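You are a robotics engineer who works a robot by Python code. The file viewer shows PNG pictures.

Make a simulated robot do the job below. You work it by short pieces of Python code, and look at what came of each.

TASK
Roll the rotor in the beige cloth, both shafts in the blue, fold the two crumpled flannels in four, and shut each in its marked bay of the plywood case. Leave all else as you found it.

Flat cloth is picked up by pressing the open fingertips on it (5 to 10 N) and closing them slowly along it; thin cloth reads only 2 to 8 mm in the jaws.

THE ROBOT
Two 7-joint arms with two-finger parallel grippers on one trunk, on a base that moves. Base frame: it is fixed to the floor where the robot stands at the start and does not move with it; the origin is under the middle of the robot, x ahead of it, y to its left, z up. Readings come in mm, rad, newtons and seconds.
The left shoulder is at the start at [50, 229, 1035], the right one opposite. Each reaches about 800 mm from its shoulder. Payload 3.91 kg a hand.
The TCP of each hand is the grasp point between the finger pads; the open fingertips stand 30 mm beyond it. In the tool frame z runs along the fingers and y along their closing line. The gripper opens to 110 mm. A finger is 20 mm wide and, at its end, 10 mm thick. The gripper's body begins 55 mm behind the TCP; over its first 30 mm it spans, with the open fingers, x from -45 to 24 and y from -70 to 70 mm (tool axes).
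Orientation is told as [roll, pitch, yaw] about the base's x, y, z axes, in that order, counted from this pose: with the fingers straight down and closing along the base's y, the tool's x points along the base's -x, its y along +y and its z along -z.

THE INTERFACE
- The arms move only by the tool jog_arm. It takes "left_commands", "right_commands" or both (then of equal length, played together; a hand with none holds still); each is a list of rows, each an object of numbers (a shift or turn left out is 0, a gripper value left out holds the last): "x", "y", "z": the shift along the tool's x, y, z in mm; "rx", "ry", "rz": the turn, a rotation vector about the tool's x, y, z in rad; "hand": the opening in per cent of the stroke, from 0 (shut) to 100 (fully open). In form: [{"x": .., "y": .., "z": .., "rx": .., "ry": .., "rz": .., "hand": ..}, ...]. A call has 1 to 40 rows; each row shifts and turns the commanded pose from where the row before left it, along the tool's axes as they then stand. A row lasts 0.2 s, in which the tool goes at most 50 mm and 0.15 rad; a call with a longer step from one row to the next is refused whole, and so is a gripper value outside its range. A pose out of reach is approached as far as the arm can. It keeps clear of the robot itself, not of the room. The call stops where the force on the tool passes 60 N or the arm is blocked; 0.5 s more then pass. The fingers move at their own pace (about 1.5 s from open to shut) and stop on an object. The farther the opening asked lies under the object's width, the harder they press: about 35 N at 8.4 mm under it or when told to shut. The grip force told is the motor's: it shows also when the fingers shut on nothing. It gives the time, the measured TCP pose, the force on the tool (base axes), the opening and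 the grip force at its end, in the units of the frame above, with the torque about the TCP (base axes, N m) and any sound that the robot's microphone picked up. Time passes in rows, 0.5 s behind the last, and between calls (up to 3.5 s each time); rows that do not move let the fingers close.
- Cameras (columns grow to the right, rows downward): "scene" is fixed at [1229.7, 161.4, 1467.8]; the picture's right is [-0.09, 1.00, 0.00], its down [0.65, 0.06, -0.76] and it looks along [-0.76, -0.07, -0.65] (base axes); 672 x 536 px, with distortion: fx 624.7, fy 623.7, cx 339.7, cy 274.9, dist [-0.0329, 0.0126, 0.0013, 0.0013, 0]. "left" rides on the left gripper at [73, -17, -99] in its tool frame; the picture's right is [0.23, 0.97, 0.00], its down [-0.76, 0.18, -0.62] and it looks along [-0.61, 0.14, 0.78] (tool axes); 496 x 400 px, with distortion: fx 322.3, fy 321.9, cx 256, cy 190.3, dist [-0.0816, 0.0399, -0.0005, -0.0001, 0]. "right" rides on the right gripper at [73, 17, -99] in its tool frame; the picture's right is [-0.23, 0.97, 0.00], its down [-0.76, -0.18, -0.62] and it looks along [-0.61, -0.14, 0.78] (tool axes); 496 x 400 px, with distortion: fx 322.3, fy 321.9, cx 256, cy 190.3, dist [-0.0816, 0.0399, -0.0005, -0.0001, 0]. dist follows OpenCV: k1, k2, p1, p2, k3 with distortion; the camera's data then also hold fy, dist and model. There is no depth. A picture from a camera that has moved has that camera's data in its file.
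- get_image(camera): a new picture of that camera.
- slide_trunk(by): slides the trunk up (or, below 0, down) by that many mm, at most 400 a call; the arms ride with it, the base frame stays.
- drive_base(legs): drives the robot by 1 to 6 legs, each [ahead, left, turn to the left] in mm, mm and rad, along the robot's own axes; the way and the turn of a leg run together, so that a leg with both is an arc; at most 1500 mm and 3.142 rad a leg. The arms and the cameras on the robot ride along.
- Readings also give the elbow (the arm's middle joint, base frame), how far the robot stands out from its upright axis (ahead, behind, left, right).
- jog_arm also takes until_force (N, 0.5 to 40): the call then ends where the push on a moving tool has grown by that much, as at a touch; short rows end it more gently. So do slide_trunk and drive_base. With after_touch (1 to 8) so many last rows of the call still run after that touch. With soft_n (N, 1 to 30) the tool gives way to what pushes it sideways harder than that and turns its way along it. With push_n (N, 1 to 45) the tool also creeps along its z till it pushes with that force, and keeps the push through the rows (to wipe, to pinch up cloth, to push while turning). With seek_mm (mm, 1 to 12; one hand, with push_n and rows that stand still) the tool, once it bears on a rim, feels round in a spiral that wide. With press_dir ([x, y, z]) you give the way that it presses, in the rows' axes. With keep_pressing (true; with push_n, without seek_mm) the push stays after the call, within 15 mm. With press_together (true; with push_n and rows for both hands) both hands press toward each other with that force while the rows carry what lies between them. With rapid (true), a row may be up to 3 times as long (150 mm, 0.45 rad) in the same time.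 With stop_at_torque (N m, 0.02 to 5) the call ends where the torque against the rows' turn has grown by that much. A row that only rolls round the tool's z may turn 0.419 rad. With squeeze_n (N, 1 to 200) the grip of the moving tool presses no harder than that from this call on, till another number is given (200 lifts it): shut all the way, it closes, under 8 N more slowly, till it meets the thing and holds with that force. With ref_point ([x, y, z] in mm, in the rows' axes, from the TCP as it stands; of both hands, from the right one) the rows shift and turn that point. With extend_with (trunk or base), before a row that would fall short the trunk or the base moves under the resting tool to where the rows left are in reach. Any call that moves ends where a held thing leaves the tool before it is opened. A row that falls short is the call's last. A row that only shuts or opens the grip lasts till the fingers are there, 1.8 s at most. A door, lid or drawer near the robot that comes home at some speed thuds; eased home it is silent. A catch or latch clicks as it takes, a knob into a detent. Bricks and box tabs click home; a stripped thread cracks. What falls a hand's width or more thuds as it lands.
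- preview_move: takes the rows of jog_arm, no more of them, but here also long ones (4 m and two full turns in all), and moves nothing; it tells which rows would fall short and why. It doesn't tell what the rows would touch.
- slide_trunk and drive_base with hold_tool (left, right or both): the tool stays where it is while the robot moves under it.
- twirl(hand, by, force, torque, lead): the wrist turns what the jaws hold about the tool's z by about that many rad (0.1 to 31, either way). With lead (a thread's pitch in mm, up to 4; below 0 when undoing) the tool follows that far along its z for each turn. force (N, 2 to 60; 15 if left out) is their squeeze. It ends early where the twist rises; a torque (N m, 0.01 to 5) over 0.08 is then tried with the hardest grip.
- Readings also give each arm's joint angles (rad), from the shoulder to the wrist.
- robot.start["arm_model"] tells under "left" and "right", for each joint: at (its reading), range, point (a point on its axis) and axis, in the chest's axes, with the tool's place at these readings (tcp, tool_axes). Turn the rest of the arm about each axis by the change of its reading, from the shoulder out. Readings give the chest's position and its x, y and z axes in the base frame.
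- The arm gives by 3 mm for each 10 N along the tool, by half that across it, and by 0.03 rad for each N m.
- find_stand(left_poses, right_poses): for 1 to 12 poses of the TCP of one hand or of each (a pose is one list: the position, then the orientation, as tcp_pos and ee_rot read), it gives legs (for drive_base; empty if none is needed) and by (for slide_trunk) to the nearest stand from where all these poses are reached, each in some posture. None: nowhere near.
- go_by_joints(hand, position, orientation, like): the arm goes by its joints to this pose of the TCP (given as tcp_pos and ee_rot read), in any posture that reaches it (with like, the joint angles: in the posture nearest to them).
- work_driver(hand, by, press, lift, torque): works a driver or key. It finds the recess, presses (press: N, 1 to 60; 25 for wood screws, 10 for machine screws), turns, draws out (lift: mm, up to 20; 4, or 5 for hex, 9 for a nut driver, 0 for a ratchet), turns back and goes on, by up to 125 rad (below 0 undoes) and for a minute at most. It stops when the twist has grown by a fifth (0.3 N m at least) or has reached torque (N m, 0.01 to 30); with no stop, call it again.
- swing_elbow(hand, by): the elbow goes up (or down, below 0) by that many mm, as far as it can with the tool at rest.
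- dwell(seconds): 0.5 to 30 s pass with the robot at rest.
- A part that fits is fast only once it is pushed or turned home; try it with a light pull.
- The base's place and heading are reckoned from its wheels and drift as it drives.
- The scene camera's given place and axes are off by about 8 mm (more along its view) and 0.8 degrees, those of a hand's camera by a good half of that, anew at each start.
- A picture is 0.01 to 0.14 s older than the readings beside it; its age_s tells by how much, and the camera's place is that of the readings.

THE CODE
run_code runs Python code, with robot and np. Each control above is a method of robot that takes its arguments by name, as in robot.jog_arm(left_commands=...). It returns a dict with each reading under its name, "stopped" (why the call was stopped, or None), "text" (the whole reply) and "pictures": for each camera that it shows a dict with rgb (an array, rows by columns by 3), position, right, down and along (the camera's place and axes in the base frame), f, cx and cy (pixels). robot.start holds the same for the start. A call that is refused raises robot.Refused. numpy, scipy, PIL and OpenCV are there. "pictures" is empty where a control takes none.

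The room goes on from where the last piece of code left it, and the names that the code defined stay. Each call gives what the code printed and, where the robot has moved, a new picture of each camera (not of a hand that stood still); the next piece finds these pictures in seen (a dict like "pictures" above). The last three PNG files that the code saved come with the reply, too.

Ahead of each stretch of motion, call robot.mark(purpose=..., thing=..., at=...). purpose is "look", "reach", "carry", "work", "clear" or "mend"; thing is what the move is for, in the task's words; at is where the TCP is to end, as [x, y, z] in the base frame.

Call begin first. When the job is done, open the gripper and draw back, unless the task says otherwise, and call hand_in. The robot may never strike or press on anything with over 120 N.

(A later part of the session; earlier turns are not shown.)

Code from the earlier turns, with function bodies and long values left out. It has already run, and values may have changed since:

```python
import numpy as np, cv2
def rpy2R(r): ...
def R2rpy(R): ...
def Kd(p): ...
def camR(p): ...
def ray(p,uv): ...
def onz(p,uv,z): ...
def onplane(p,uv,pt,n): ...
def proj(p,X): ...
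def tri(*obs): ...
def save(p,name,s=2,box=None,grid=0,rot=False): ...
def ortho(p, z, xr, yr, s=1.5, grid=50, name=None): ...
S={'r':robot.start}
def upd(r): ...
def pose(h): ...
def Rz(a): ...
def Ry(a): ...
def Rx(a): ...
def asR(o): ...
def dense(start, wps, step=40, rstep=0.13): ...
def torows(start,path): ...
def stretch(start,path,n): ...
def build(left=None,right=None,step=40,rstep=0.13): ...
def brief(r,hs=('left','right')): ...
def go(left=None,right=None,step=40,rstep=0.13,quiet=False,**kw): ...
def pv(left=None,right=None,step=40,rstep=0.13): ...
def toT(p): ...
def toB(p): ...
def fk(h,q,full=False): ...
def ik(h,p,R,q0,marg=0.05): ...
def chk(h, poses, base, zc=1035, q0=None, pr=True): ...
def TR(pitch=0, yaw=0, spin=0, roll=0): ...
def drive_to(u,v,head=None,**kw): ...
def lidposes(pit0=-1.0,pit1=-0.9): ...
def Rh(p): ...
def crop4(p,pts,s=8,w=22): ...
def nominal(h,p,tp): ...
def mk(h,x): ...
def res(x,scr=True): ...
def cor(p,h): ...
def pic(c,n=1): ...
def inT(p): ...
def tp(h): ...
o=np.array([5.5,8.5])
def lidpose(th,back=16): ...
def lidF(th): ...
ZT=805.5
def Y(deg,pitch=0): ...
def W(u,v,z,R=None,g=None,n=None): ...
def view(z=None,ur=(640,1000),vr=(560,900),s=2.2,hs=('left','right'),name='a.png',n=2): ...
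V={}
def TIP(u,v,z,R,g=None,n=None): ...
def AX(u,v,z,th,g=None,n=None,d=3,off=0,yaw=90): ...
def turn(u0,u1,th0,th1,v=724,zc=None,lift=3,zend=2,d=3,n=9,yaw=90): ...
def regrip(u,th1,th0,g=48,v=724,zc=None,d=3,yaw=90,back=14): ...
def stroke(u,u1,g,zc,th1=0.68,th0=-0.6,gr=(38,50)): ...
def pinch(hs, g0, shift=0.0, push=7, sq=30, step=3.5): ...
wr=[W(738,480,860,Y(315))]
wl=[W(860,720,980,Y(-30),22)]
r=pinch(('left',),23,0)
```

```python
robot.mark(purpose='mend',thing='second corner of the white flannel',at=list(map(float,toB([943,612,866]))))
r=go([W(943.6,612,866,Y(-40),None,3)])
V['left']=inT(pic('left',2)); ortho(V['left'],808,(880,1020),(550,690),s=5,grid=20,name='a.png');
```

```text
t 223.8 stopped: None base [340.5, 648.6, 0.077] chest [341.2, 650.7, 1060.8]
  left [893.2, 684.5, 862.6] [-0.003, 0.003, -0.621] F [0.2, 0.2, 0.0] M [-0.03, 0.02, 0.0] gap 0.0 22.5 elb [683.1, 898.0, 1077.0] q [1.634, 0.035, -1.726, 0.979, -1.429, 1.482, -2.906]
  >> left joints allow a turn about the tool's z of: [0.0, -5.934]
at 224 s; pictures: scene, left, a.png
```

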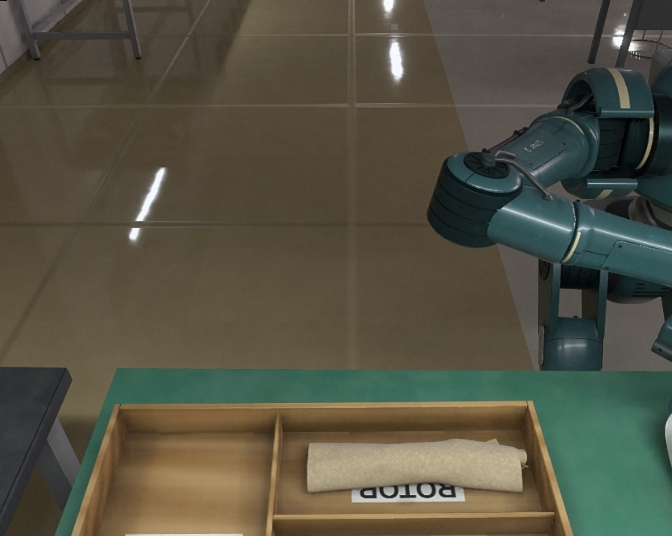

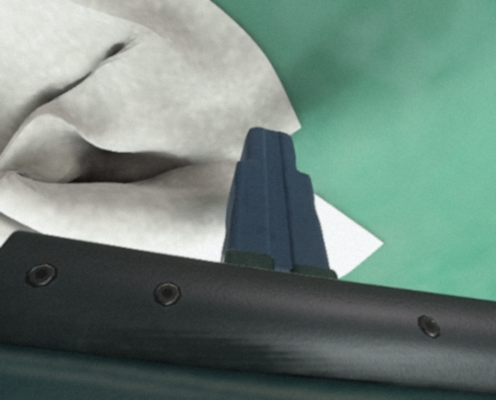

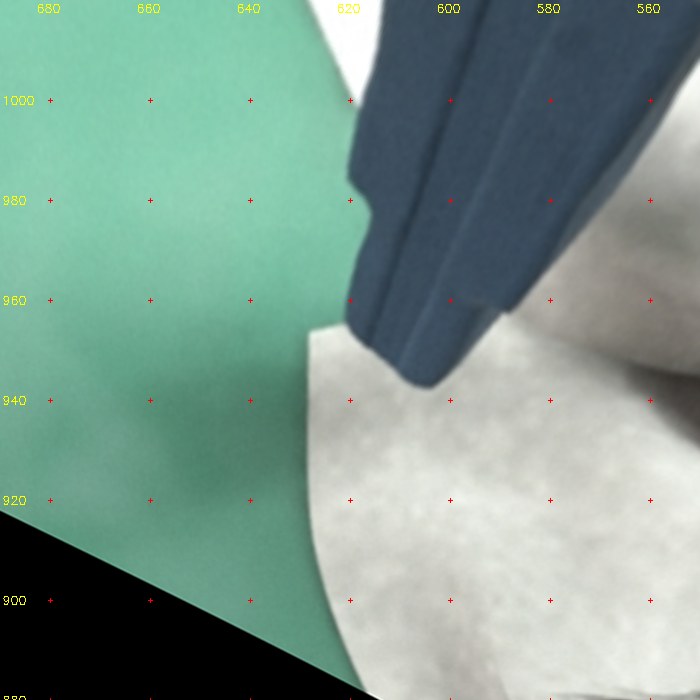

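```python
b=np.radians(229); c=np.array([954,628])+35*np.array([np.cos(b),np.sin(b)])
r=go([W(c[0],c[1],858,Y(-40),32,3),W(c[0],c[1],841,None,None,2)],quiet=True)
r=pinch(('left',),32,0,push=8); brief(r,['left'])
V['left']=inT(pic('left',2)); save(V['left'],'a.png',4,box=(170,60,370,220))
```

```text
press [(array([930.5, 601.9, 836.5]), [-1.0, 0.9, 7.8])]
gaps [('left', 2.0, array([930.7, 601.8, 836.6]))] None
t 231.3 stopped: None base [340.5, 648.6, 0.077] chest [340.6, 650.8, 1061.0]
  left [881.0, 672.5, 836.6] [0.003, -0.01, -0.616] F [0.6, 0.6, 7.4] M [0.03, -0.01, -0.02] gap 2.0 32.9 elb [683.9, 896.9, 1064.9] q [1.595, 0.033, -1.747, 1.04, -1.466, 1.426, -2.838]
  >> left_mean force: [0.19, 0.39, 7.91]
  >> right_mean force: [0.48, -0.12, -0.18]
  >> left joints allow a turn about the tool's z of: [0.0, -5.934]
at 231 s; pictures: scene, left, a.png
```

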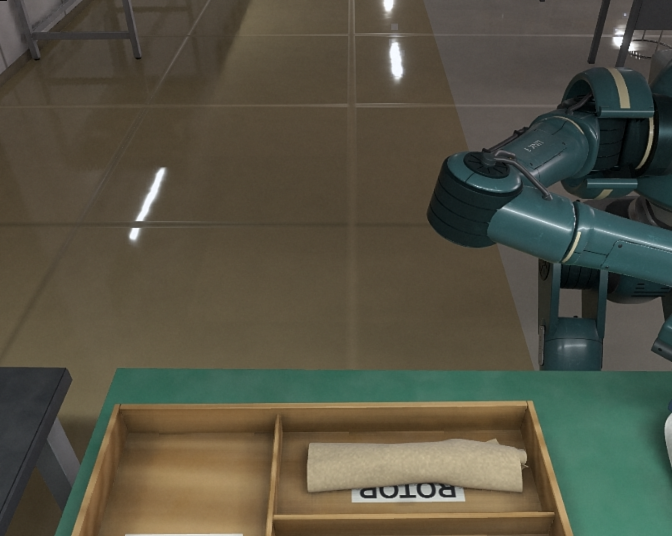

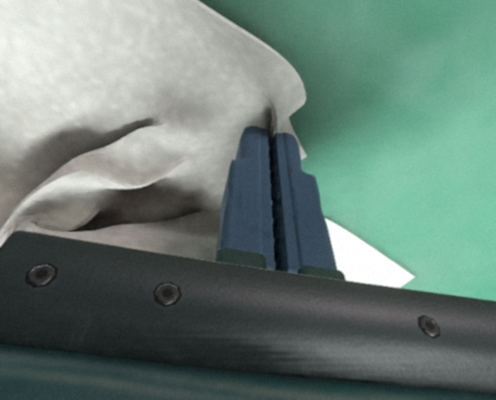

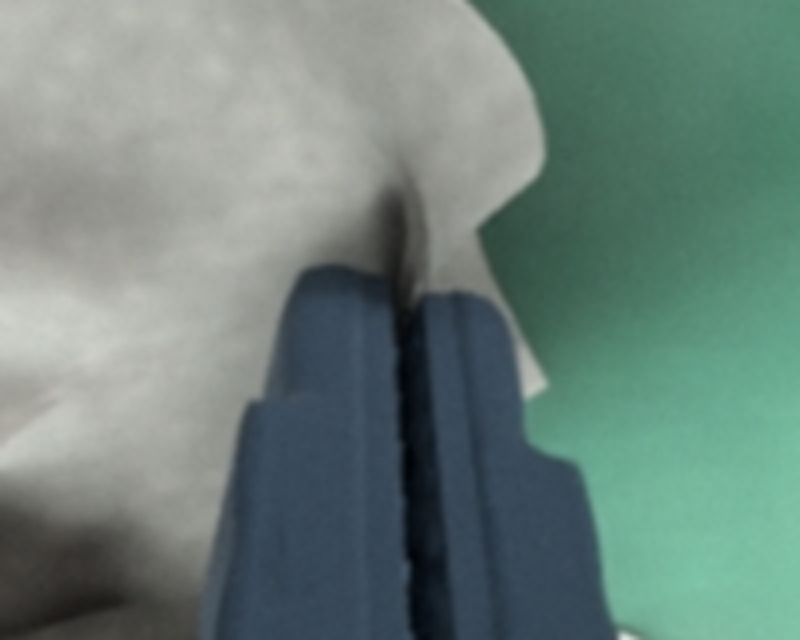

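```python
brief(S['r']); print(tp('left'),tp('right'))
wl=[W(925,606,855,Y(-35)),W(880,660,930,Y(10)),W(800,708,1040,Y(50)),W(745,712,1140,Y(75))]
wr=[W(740,480,870,Y(-45)),W(760,480,930,Y(-50)),W(770,487,1040,Y(-60)),W(745,488,1140,Y(-75))]
pv(wl,wr,30)
pv(wl+[W(730,712,1100,Y(85)),W(1000,712,850,Y(120))],wr+[W(730,488,1100,Y(-85)),W(1000,488,850,Y(-120))],45)
```

```text
t 231.3 stopped: None base [340.5, 648.6, 0.077] chest [340.6, 650.8, 1061.0]
  left [881.0, 672.5, 836.6] [0.003, -0.01, -0.616] F [0.6, 0.6, 7.4] M [0.03, -0.01, -0.02] gap 2.0 32.9 elb [683.9, 896.9, 1064.9] q [1.595, 0.033, -1.747, 1.04, -1.466, 1.426, -2.838]
  right [698.3, 535.1, 860.6] [-0.005, 0.002, -0.707] F [0.6, -0.1, -0.2] M [0.03, 0.06, -0.03] gap 1.4 35.1 elb [656.0, 242.9, 1104.0] q [1.775, 0.77, -1.833, 2.206, -1.517, 1.393, -0.946]
  >> left_mean force: [0.19, 0.39, 7.91]
  >> right_mean force: [0.48, -0.12, -0.18]
  >> left joints allow a turn about the tool's z of: [0.0, -5.934]
[930.723 601.807 836.6  ] [737.872 479.061 860.6  ]
rows 18 | every row is in reach
rows 29 | every row is in reach
at 231 s; pictures: scene
```

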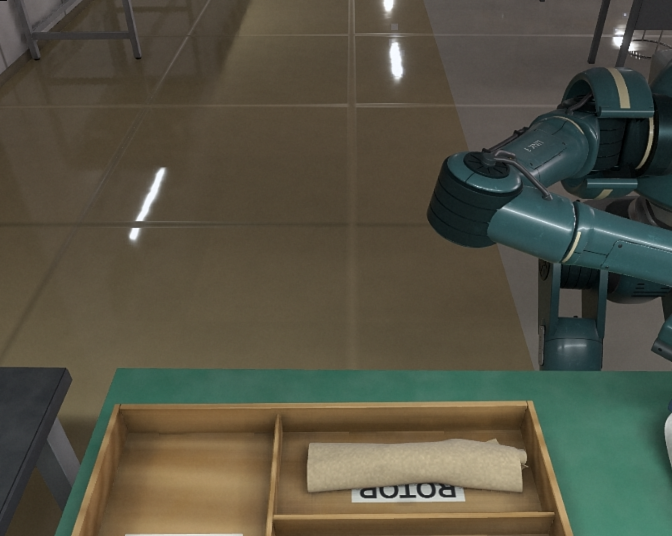

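```python
def sync(wl,wr,step=40,rstep=0.13):
    a,b=pose('left'),pose('right'); L=[];Rr=[]
    for x,y in zip(wl,wr):
        n=max(len(dense(a,[x],step,rstep)),len(dense(b,[y],step,rstep)))
        da=dense(a,[(x[0],x[1],x[2],n)],step,rstep); db=dense(b,[(y[0],y[1],y[2],n)],step,rstep)
        L+=[d+(1,) for d in da]; Rr+=[d+(1,) for d in db]; a=da[-1][:2]; b=db[-1][:2]
    return L,Rr
def go2(wl,wr,step=40,rstep=0.13,**kw):
    L,Rr=sync(wl,wr,step,rstep); print('sep',[int(np.linalg.norm(a[0]-b[0])) for a,b in zip(L,Rr)])
    return go(L,Rr,49.9,0.1499,**kw)
robot.mark(purpose='work',thing='spread the white flannel',at=list(map(float,toB([745,712,1140]))))
wl=[W(925,606,855,Y(-35)),W(885,662,930,Y(10)),W(800,709,1040,Y(50)),W(745,712,1140,Y(75))]
wr=[W(740,480,866,Y(-45)),W(758,478,930,Y(-50)),W(770,486,1040,Y(-60)),W(745,488,1140,Y(-75))]
r=go2(wl,wr,30)
V['left']=inT(pic('left',2));V['right']=inT(pic('right',2))
```

```text
sep [224, 222, 220, 220, 220, 220, 221, 223, 220, 218, 218, 219, 221, 225, 224, 224, 223, 224]
t 235.5 stopped: None base [340.6, 648.6, 0.077] chest [341.3, 650.7, 1060.1]
  left [690.2, 768.5, 1136.9] [0.009, 0.002, 1.382] F [0.1, 0.1, -0.1] M [-0.02, -0.01, -0.03] gap 1.4 30.9 elb [572.0, 1032.0, 1247.0] q [2.3, 0.51, -1.592, 1.709, -0.874, 1.803, -0.56]
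  right [705.5, 545.2, 1138.9] [0.0, -0.002, -1.231] F [0.5, -0.2, -0.4] M [0.04, 0.06, 0.03] gap 1.4 35.0 elb [619.2, 274.9, 1232.1] q [2.285, 0.634, -1.559, 1.77, -0.902, 1.861, -0.593]
  >> left joints allow a turn about the tool's z of: [2.618, -4.189]
  >> right joints allow a turn about the tool's z of: [4.014, -2.443]
at 236 s; pictures: scene, right, left
```

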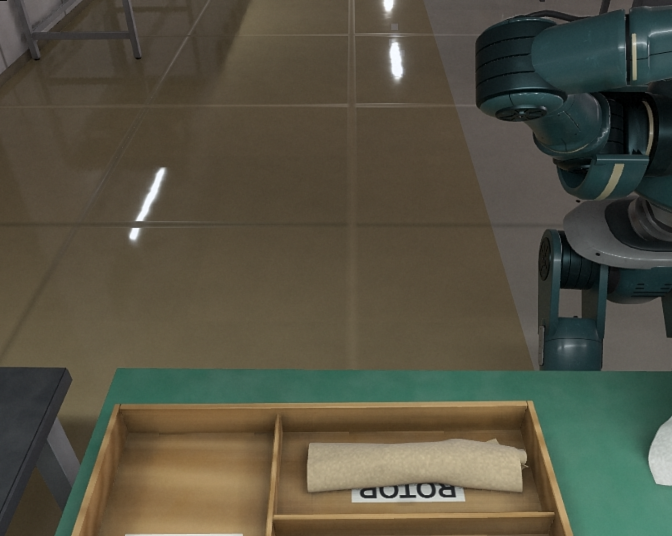

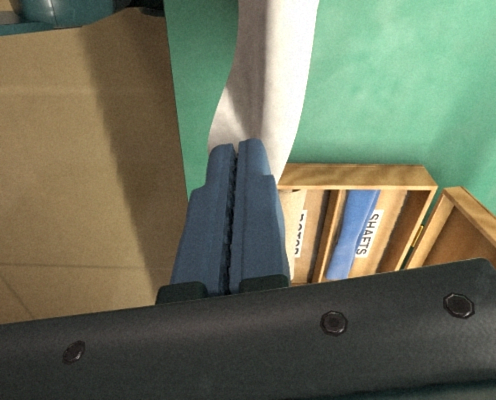

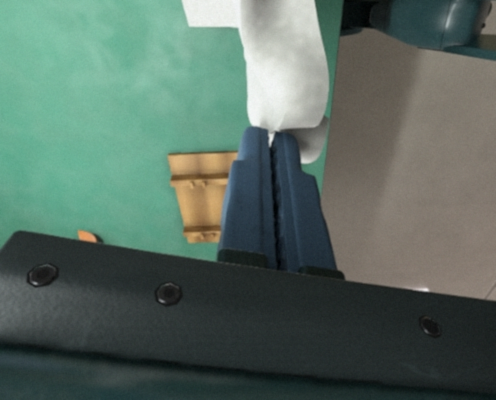

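```python
Sx=inT(pic('scene')); print('left corner',onz(V['left'],(188,26),ZT),'right corner',onz(Sx,np.array((657,484))-o,ZT))
r=go([W(745,737,1165,Y(75),None,10)],[W(745,463,1165,Y(-75),None,10)],until_force=1.6)
print(tp('left'),tp('right'))
V['left']=inT(pic('left',2));V['right']=inT(pic('right',2))
```

```text
left corner [831.739 715.337 805.5  ] right corner [824.717 430.525 805.5  ]
t 238.6 stopped: stopped in row 5 (left hand): the force on the tool changed by as much as was asked; the commanded pose now lies on the row's line, as far along as the tool got base [340.5, 648.6, 0.077] chest [341.1, 650.7, 1061.2]
  left [688.6, 774.4, 1143.9] [0.007, 0.003, 1.381] F [0.2, -1.4, 0.0] M [-0.02, 0.0, -0.02] gap 1.4 31.3 elb [569.0, 1036.1, 1248.0] q [2.307, 0.524, -1.585, 1.705, -0.869, 1.82, -0.569]
  right [705.5, 539.0, 1145.3] [0.002, 0.0, -1.229] F [0.3, 1.2, -0.2] M [0.04, 0.08, 0.04] gap 1.4 34.6 elb [607.9, 270.2, 1240.9] q [2.34, 0.646, -1.618, 1.761, -0.874, 1.847, -0.635]
  >> left joints allow a turn about the tool's z of: [2.443, -4.014]
  >> right joints allow a turn about the tool's z of: [4.014, -2.443]
  >> stopped in row 5 (left hand): the force on the tool changed by as much as was asked; the commanded pose now lies on the row's line, as far along as the tool got
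[ 746.848  718.389 1143.9  ] [ 745.354  482.388 1145.3  ]
at 239 s; pictures: scene, right, left
```

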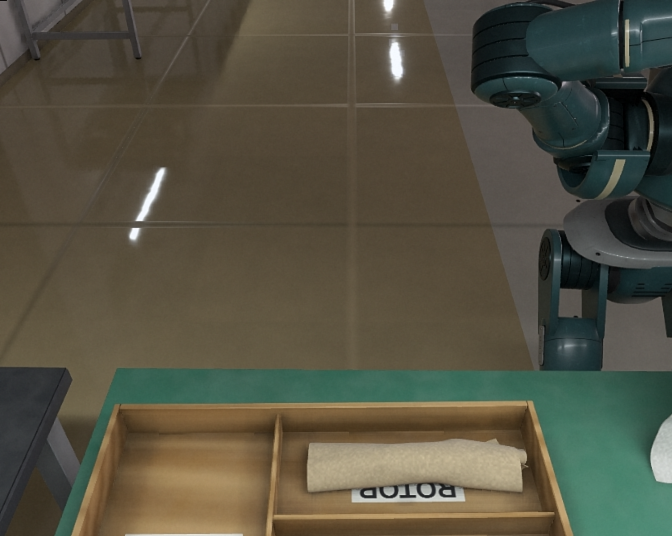

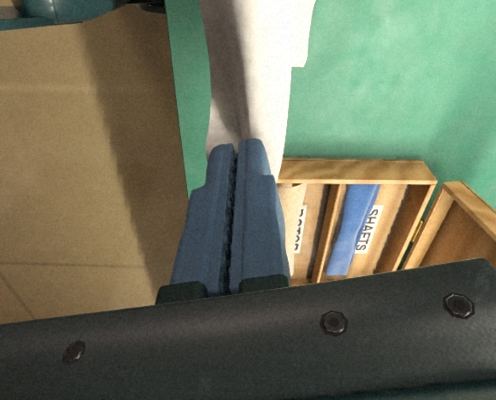

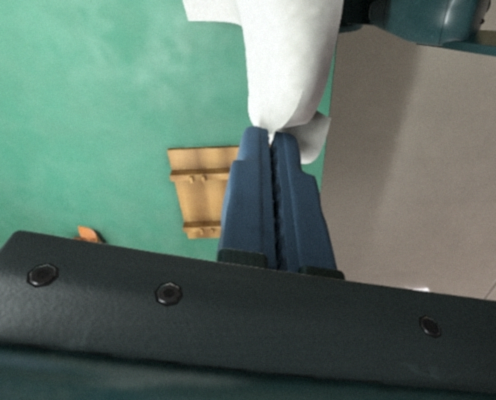

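```python
Sx=inT(pic('scene',2)); save(Sx,'a.png',6,box=(610,390,672,500),grid=10)
print(tri((V['right'],(307,66)),(Sx,np.array((657,482))-o)))
print(onz(V['right'],(307,66),ZT),onz(Sx,np.array((657,482))-o,ZT),onz(V['left'],(187,21),ZT))
save(V['left'],'b.png',4,box=(150,0,370,200),grid=20); save(V['right'],'c.png',4,box=(150,0,370,200),grid=20)
```

```text
(array([823.7, 431.6, 806.7]), [1.1, 1.1])
[824.687 432.022 805.5  ] [822.012 431.497 805.5  ] [832.377 716.174 805.5  ]
at 239 s; pictures: a.png, b.png, c.png
```

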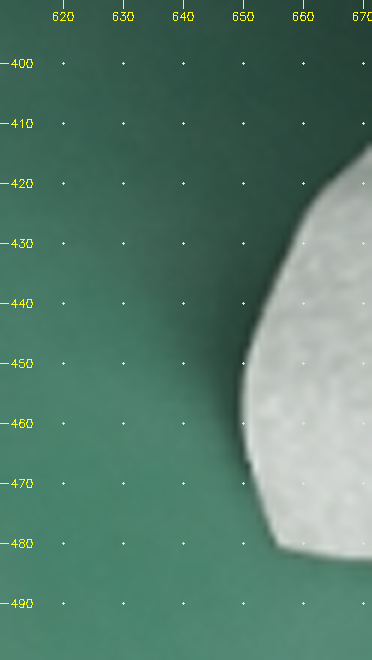

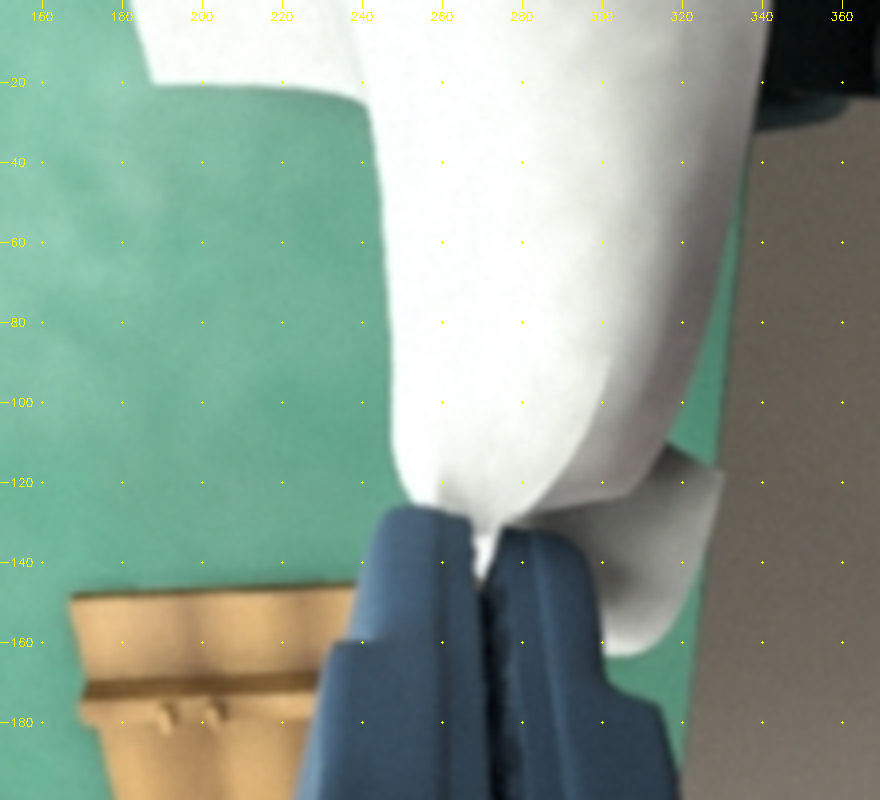

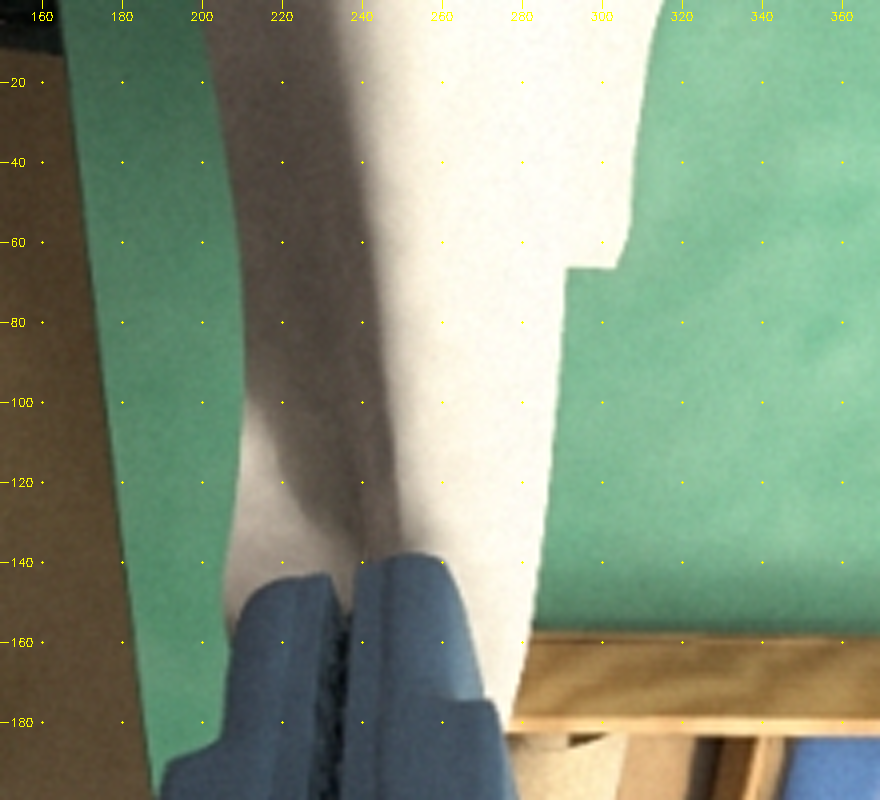

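```python
def pair(u,z,yaw,vc=600,sep=233,du=0,dz=8,pitch=0,g=None):
    return W(u+du,vc+sep/2,z,Y(yaw,pitch),g),W(u,vc-sep/2,z+dz,Y(-yaw,pitch),g)
seq=[pair(715,1215,80),pair(715,1200,80),pair(750,1180,85),pair(800,1150,90),pair(880,1085,90),pair(950,1020,90),pair(1000,975,90)]
wl,wr=zip(*seq); L,Rr=sync(wl,wr,35); pv(L,Rr,49.9,0.1499)
```

```text
rows 16 | every row is in reach
at 239 s; pictures: scene
```

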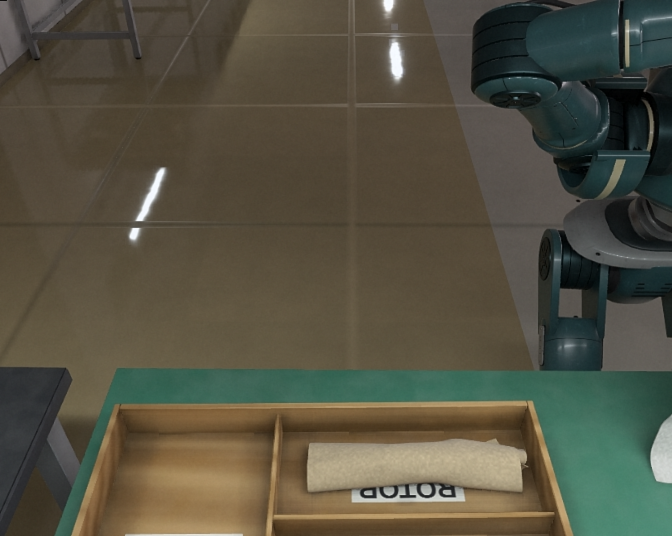

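```python
wl,wr=zip(pair(725,1185,80),pair(705,1215,85))
r=go2(wl,wr,22)
V['left']=inT(pic('left',2));V['right']=inT(pic('right',2))
save(V['left'],'b.png',4,box=(150,0,370,200),grid=20); save(V['right'],'c.png',4,box=(150,0,370,200),grid=20)
```

```text
sep [235, 234, 233, 233, 233]
t 240.6 stopped: None base [340.5, 648.6, 0.077] chest [341.2, 650.7, 1060.6]
  left [646.9, 768.7, 1214.9] [-0.004, -0.005, 1.564] F [0.1, -0.3, -0.1] M [0.0, -0.02, -0.02] gap 1.4 31.5 elb [529.1, 1020.1, 1291.0] q [2.52, 0.478, -1.614, 1.597, -0.689, 1.909, -0.396]
  right [665.6, 536.6, 1223.4] [-0.002, 0.004, -1.407] F [0.4, 0.1, -0.1] M [0.05, 0.07, 0.04] gap 1.4 35.6 elb [572.1, 282.1, 1282.1] q [2.546, 0.59, -1.639, 1.616, -0.691, 1.97, -0.471]
  >> left joints allow a turn about the tool's z of: [2.618, -3.665]
  >> right joints allow a turn about the tool's z of: [3.84, -2.443]
at 241 s; pictures: scene, right, left, b.png, c.png
```

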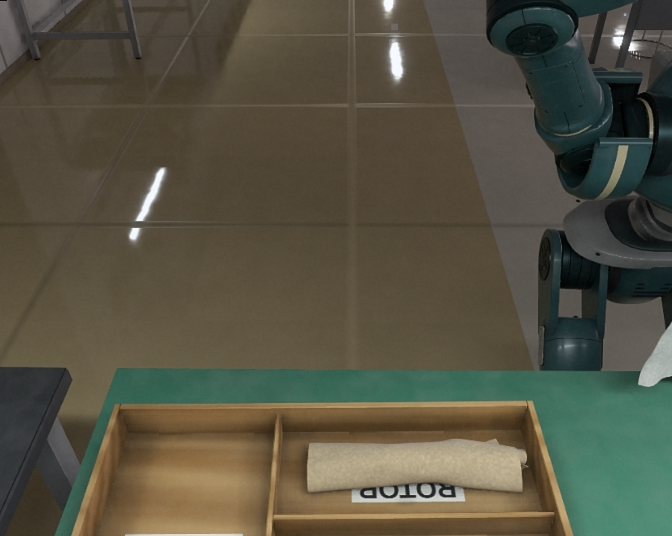

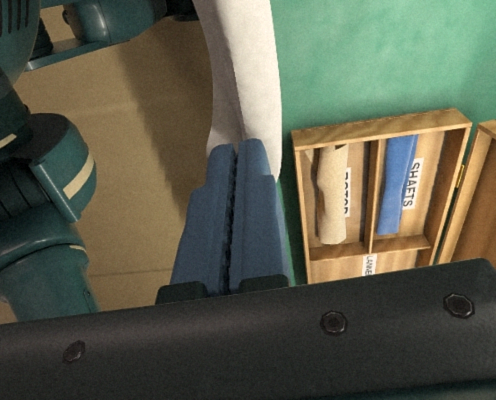

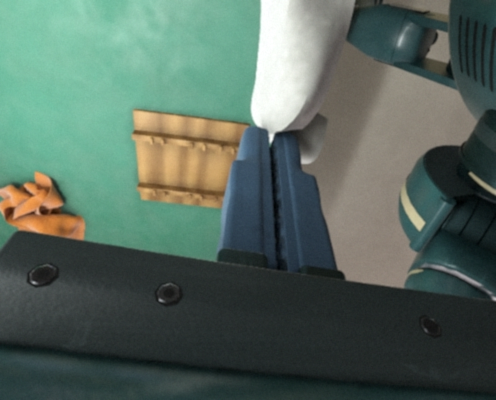

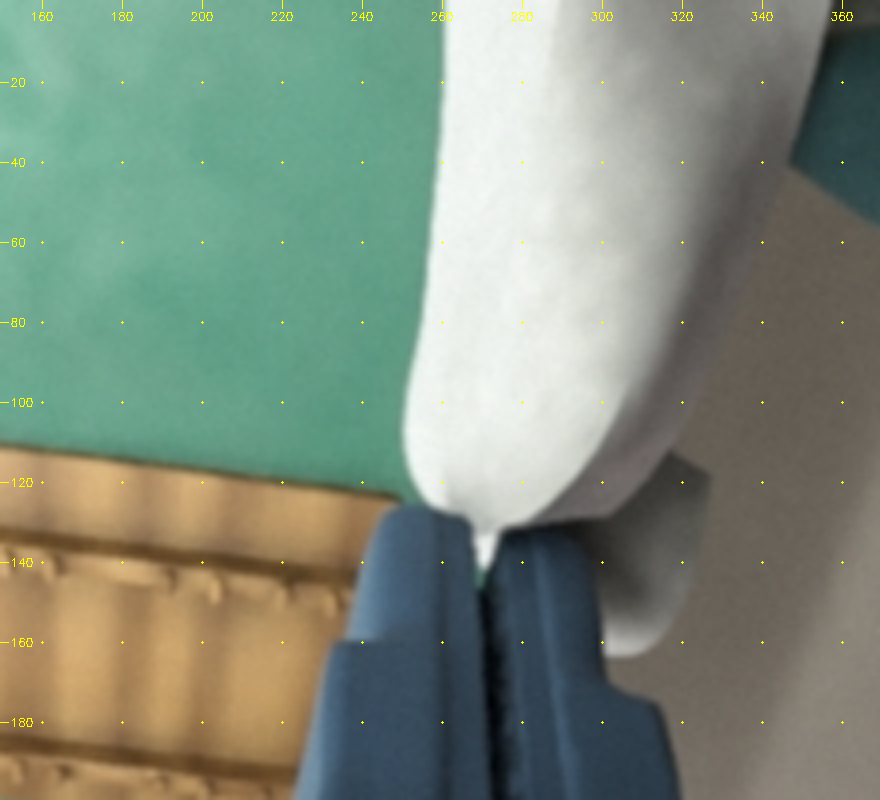

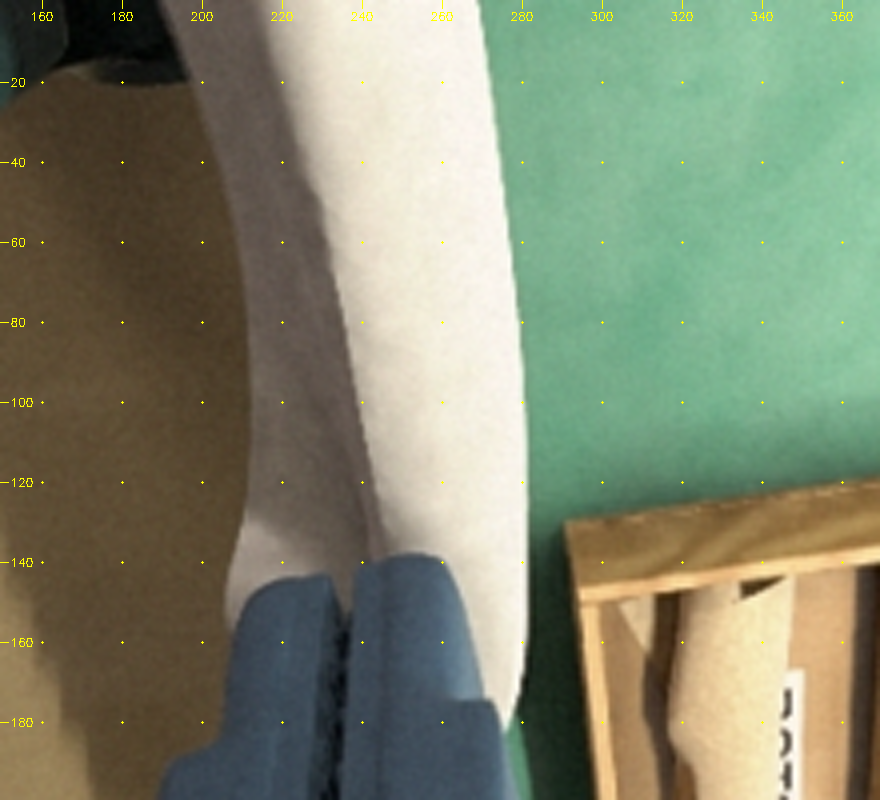

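```python
Sx=inT(pic('scene')); print(onplane(Sx,np.array((639,385))-o,[700,0,0],[1,0,0]))
wl,wr=zip(pair(715,1195,88),pair(755,1175,90),pair(810,1145,90),pair(880,1085,90),pair(945,1020,90),pair(1000,960,90))
r=go2(wl,wr,30)
view(ur=(660,1060),vr=(400,800),s=1.8)
```

```text
[700.    440.728 839.555]
sep [233, 233, 233, 233, 233, 233, 233, 233, 233, 233, 233, 233, 233, 233, 233, 233, 233]
t 248.1 stopped: None base [340.5, 648.6, 0.077] chest [340.9, 650.7, 1059.8]
  left [940.2, 792.1, 959.5] [0.0, 0.003, 1.651] F [0.0, -1.7, 0.1] M [-0.06, -0.03, -0.03] gap 1.4 31.8 elb [670.9, 925.1, 1139.0] q [1.85, 0.124, -1.894, 0.763, -1.171, 1.578, -0.972]
  right [958.8, 558.6, 967.7] [-0.002, 0.0, -1.497] F [0.1, 1.7, 0.0] M [0.07, 0.07, 0.03] gap 1.4 34.7 elb [706.0, 398.0, 1145.1] q [1.874, 0.227, -1.901, 0.826, -1.18, 1.59, -1.016]
  >> left joints allow a turn about the tool's z of: [1.92, -4.014]
  >> right joints allow a turn about the tool's z of: [4.189, -1.92]
at 248 s; pictures: scene, right, left, a.png
```

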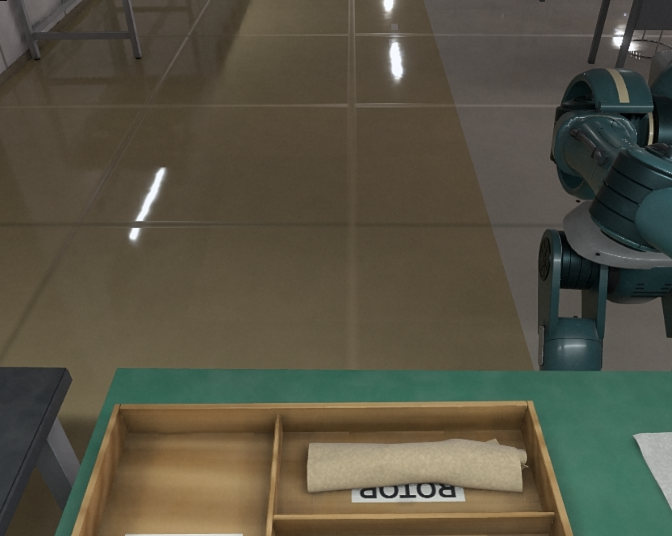

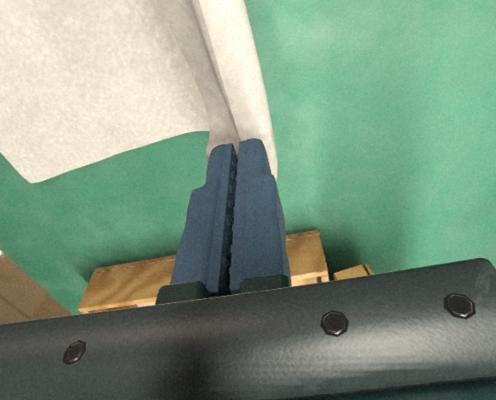

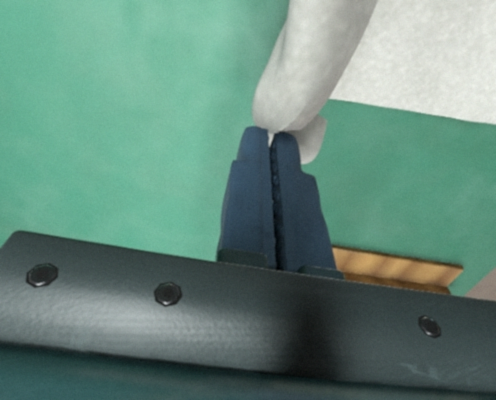

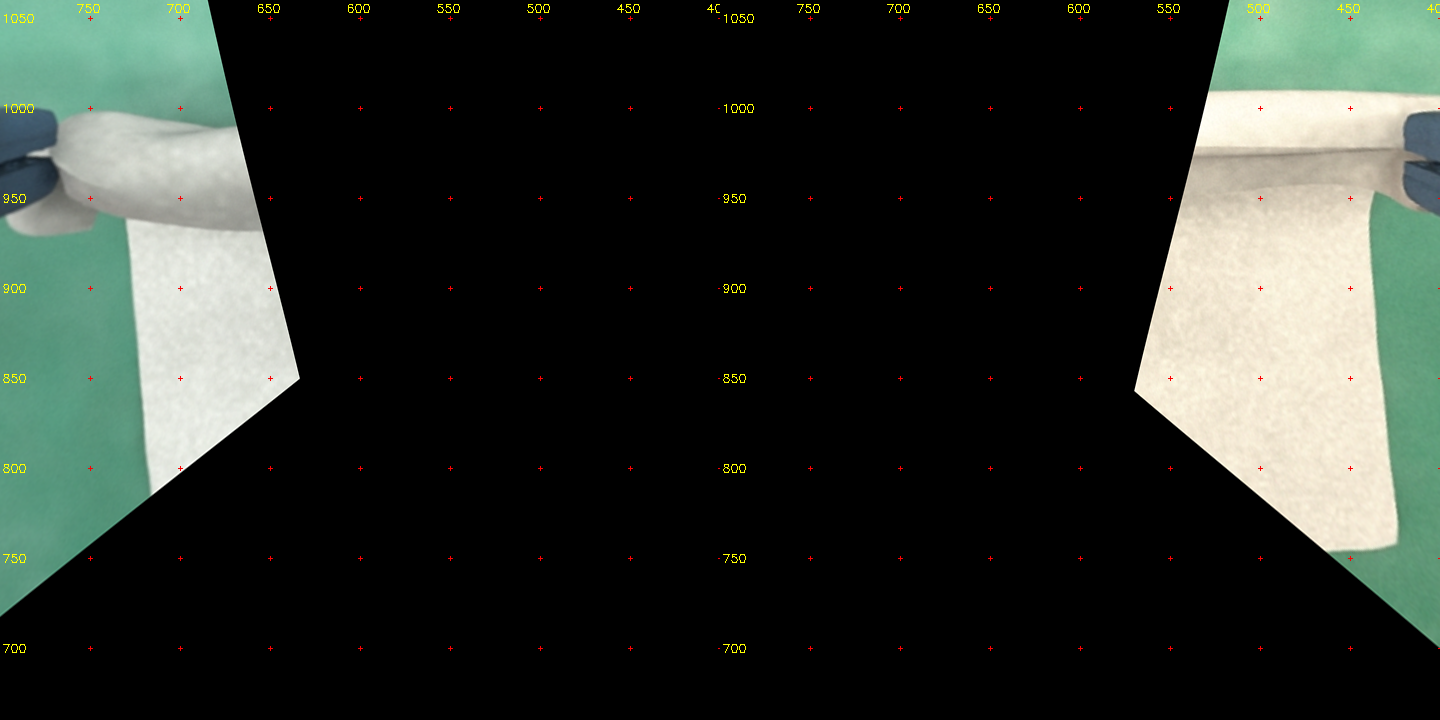

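```python
robot.mark(purpose='work',thing='fold the white flannel in half',at=list(map(float,toB([770,680,845]))))
wl=[W(950,708,972,Y(85)),W(890,697,962,Y(72)),W(840,689,935,Y(60)),W(802,684,895,Y(52))]
wr=[W(952,478,980,Y(-82)),W(896,467,970,Y(-65)),W(848,459,942,Y(-50)),W(810,454,898,Y(-42))]
r=go2(wl,wr,30)
view(ur=(690,990),vr=(390,770),s=2)
```

```text
sep [232, 230, 230, 230, 230, 230, 230, 230, 230, 230]
t 251.0 stopped: None base [340.5, 648.6, 0.077] chest [341.0, 650.8, 1060.4]
  left [746.3, 744.1, 895.1] [0.003, -0.004, 0.988] F [0.1, -0.3, 0.0] M [0.01, 0.0, 0.03] gap 1.4 31.3 elb [638.0, 1015.1, 1153.1] q [1.92, 0.429, -1.895, 1.85, -1.307, 1.328, -0.895]
  right [772.4, 514.4, 898.3] [-0.002, -0.003, -0.656] F [0.5, 0.1, 0.0] M [0.02, 0.07, -0.03] gap 1.4 34.9 elb [648.0, 246.2, 1141.8] q [1.948, 0.75, -1.939, 1.951, -1.356, 1.379, -1.279]
  >> left joints allow a turn about the tool's z of: [2.094, -4.363]
  >> right joints allow a turn about the tool's z of: [4.538, -1.745]
at 251 s; pictures: scene, right, left, a.png
```

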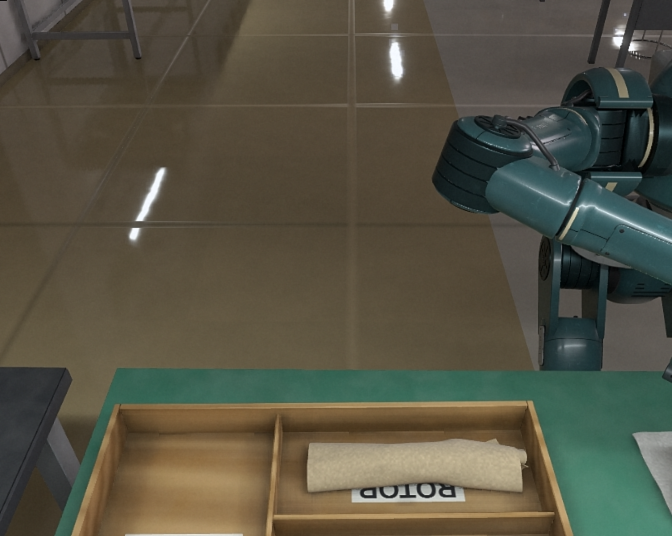

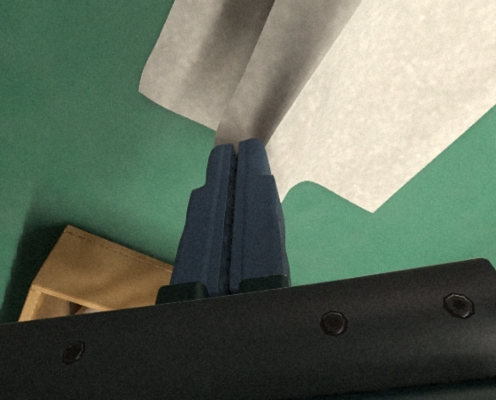

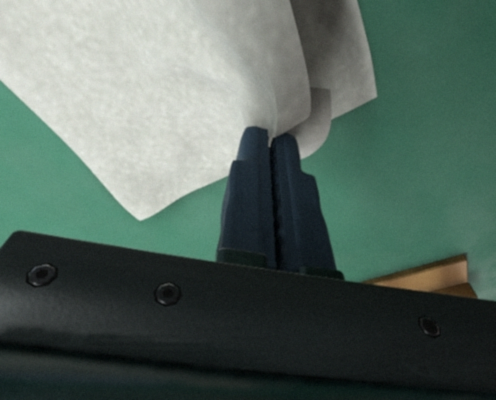

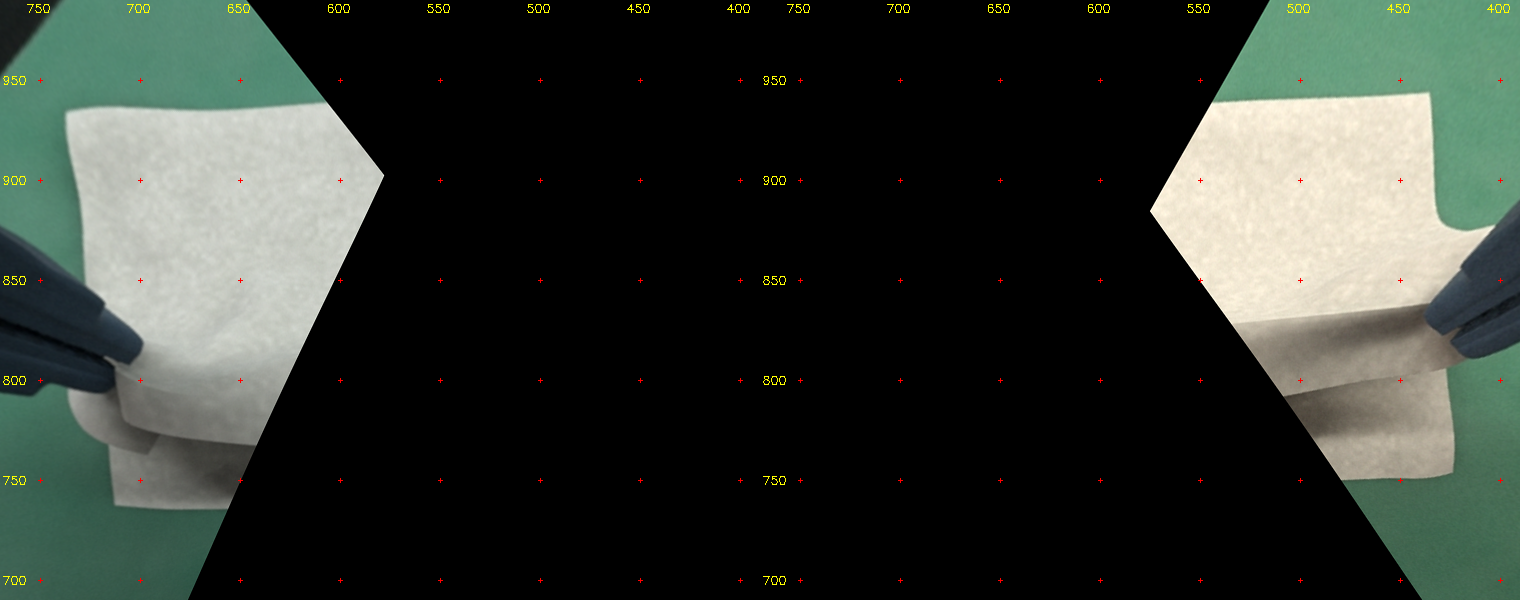

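```python
wl=[W(773,681,876,Y(50)),W(774,681,860),W(777,681,845,None,None,2)]
wr=[W(774,450,876,Y(-41)),W(775,450,858),W(778,450,842,None,None,2)]
r=go2(wl,wr,20)
view(ur=(700,970),vr=(390,770),s=2)
```

```text
sep [231, 231, 231, 231, 231, 231]
t 252.7 stopped: None base [340.5, 648.6, 0.077] chest [340.9, 650.9, 1060.6]
  left [721.6, 740.2, 844.9] [-0.003, 0.002, 0.951] F [0.1, -0.8, 0.9] M [-0.02, 0.0, 0.04] gap 1.4 31.6 elb [645.0, 1013.9, 1135.0] q [1.857, 0.421, -1.97, 1.944, -1.419, 1.216, -0.822]
  right [741.2, 509.4, 842.1] [0.003, 0.002, -0.63] F [0.3, -0.2, 0.4] M [0.11, 0.06, -0.01] gap 1.4 34.6 elb [646.8, 235.0, 1116.0] q [1.85, 0.796, -1.997, 2.079, -1.506, 1.278, -1.201]
  >> left joints allow a turn about the tool's z of: [2.094, -4.189]
  >> right joints allow a turn about the tool's z of: [4.189, -1.745]
at 253 s; pictures: scene, right, left, a.png
```

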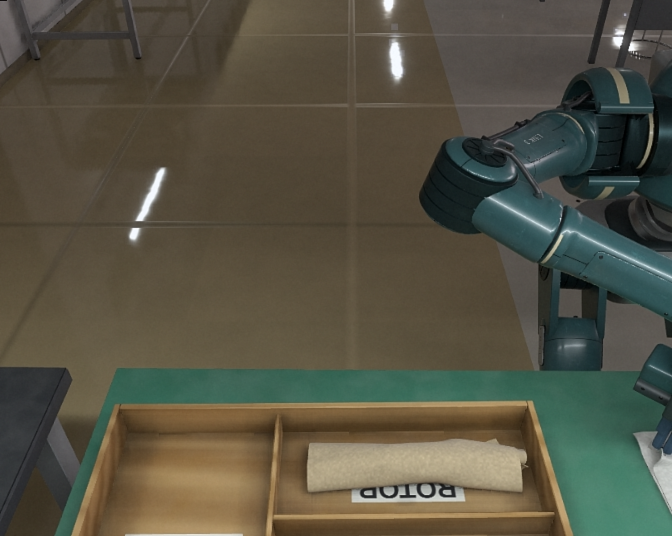

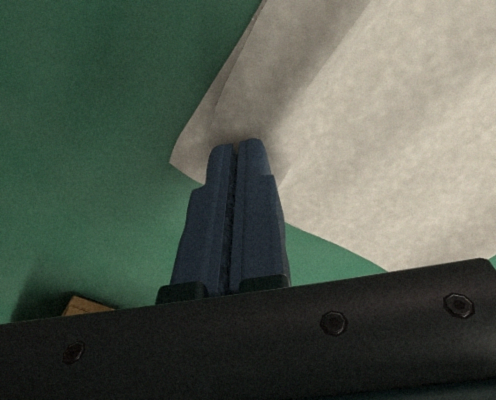

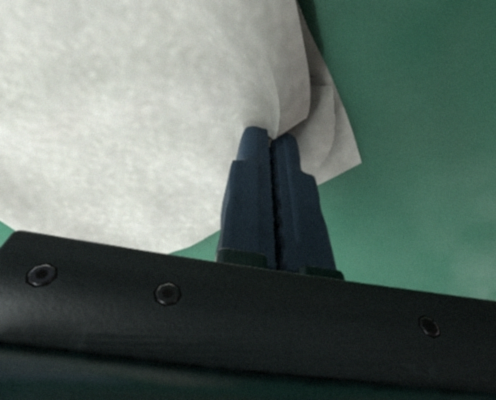

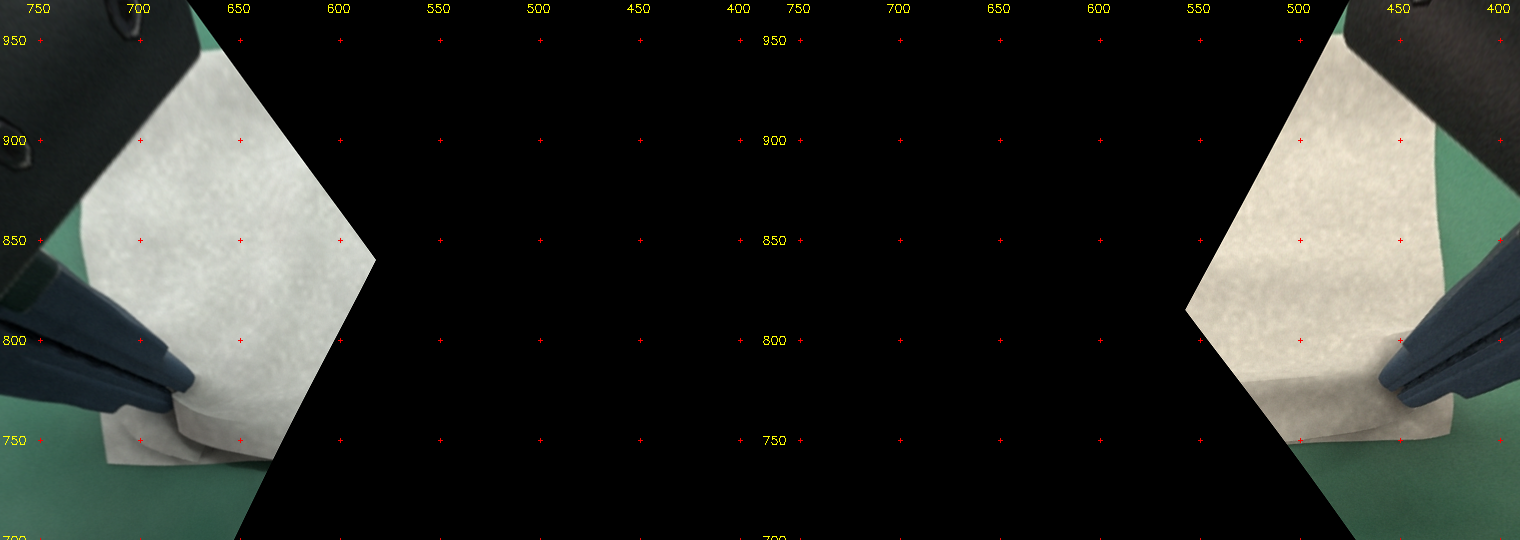

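```python
r=upd(robot.jog_arm(left_commands=[{'y':4,'hand':10},{'y':5,'hand':20},{'y':4,'z':-3,'hand':28},{'z':-15}],right_commands=[{'y':-3,'hand':10},{'y':-4,'hand':20},{'y':-3,'z':-3,'hand':28},{'z':-15}]))
robot.mark(purpose='reach',thing='side of the half-folded white flannel',at=list(map(float,toB([770,690,840]))))
wl=[W(765,690,900,Y(40),60),W(715,690,1010,Y(-15),100)]
wr=[W(770,445,900,Y(-41),60),W(730,440,1010,Y(10),100)]
pv(wl,wr); r=go(wl,wr)
view(ur=(700,990),vr=(390,770),s=2,z=807)
```

```text
rows 10 | every row is in reach
t 256.4 stopped: None base [340.5, 648.6, 0.077] chest [340.9, 650.9, 1060.0]
  left [658.9, 743.6, 1011.0] [0.002, 0.001, -0.185] F [0.2, -0.2, 0.1] M [0.04, 0.02, 0.0] gap 109.8 0.0 elb [607.2, 1038.9, 1191.8] q [2.068, 0.525, -1.593, 2.063, -1.086, 1.569, -1.871]
  right [692.9, 495.3, 1009.9] [0.003, 0.0, 0.251] F [0.5, 0.1, -0.1] M [-0.01, 0.07, 0.02] gap 110.2 0.0 elb [602.0, 210.1, 1170.0] q [2.14, 0.901, -1.707, 2.154, -1.105, 1.639, -2.072]
  >> left joints allow a turn about the tool's z of: [1.222, -5.76]
  >> right joints allow a turn about the tool's z of: [5.411, -1.047]
at 256 s; pictures: scene, right, left, a.png
```

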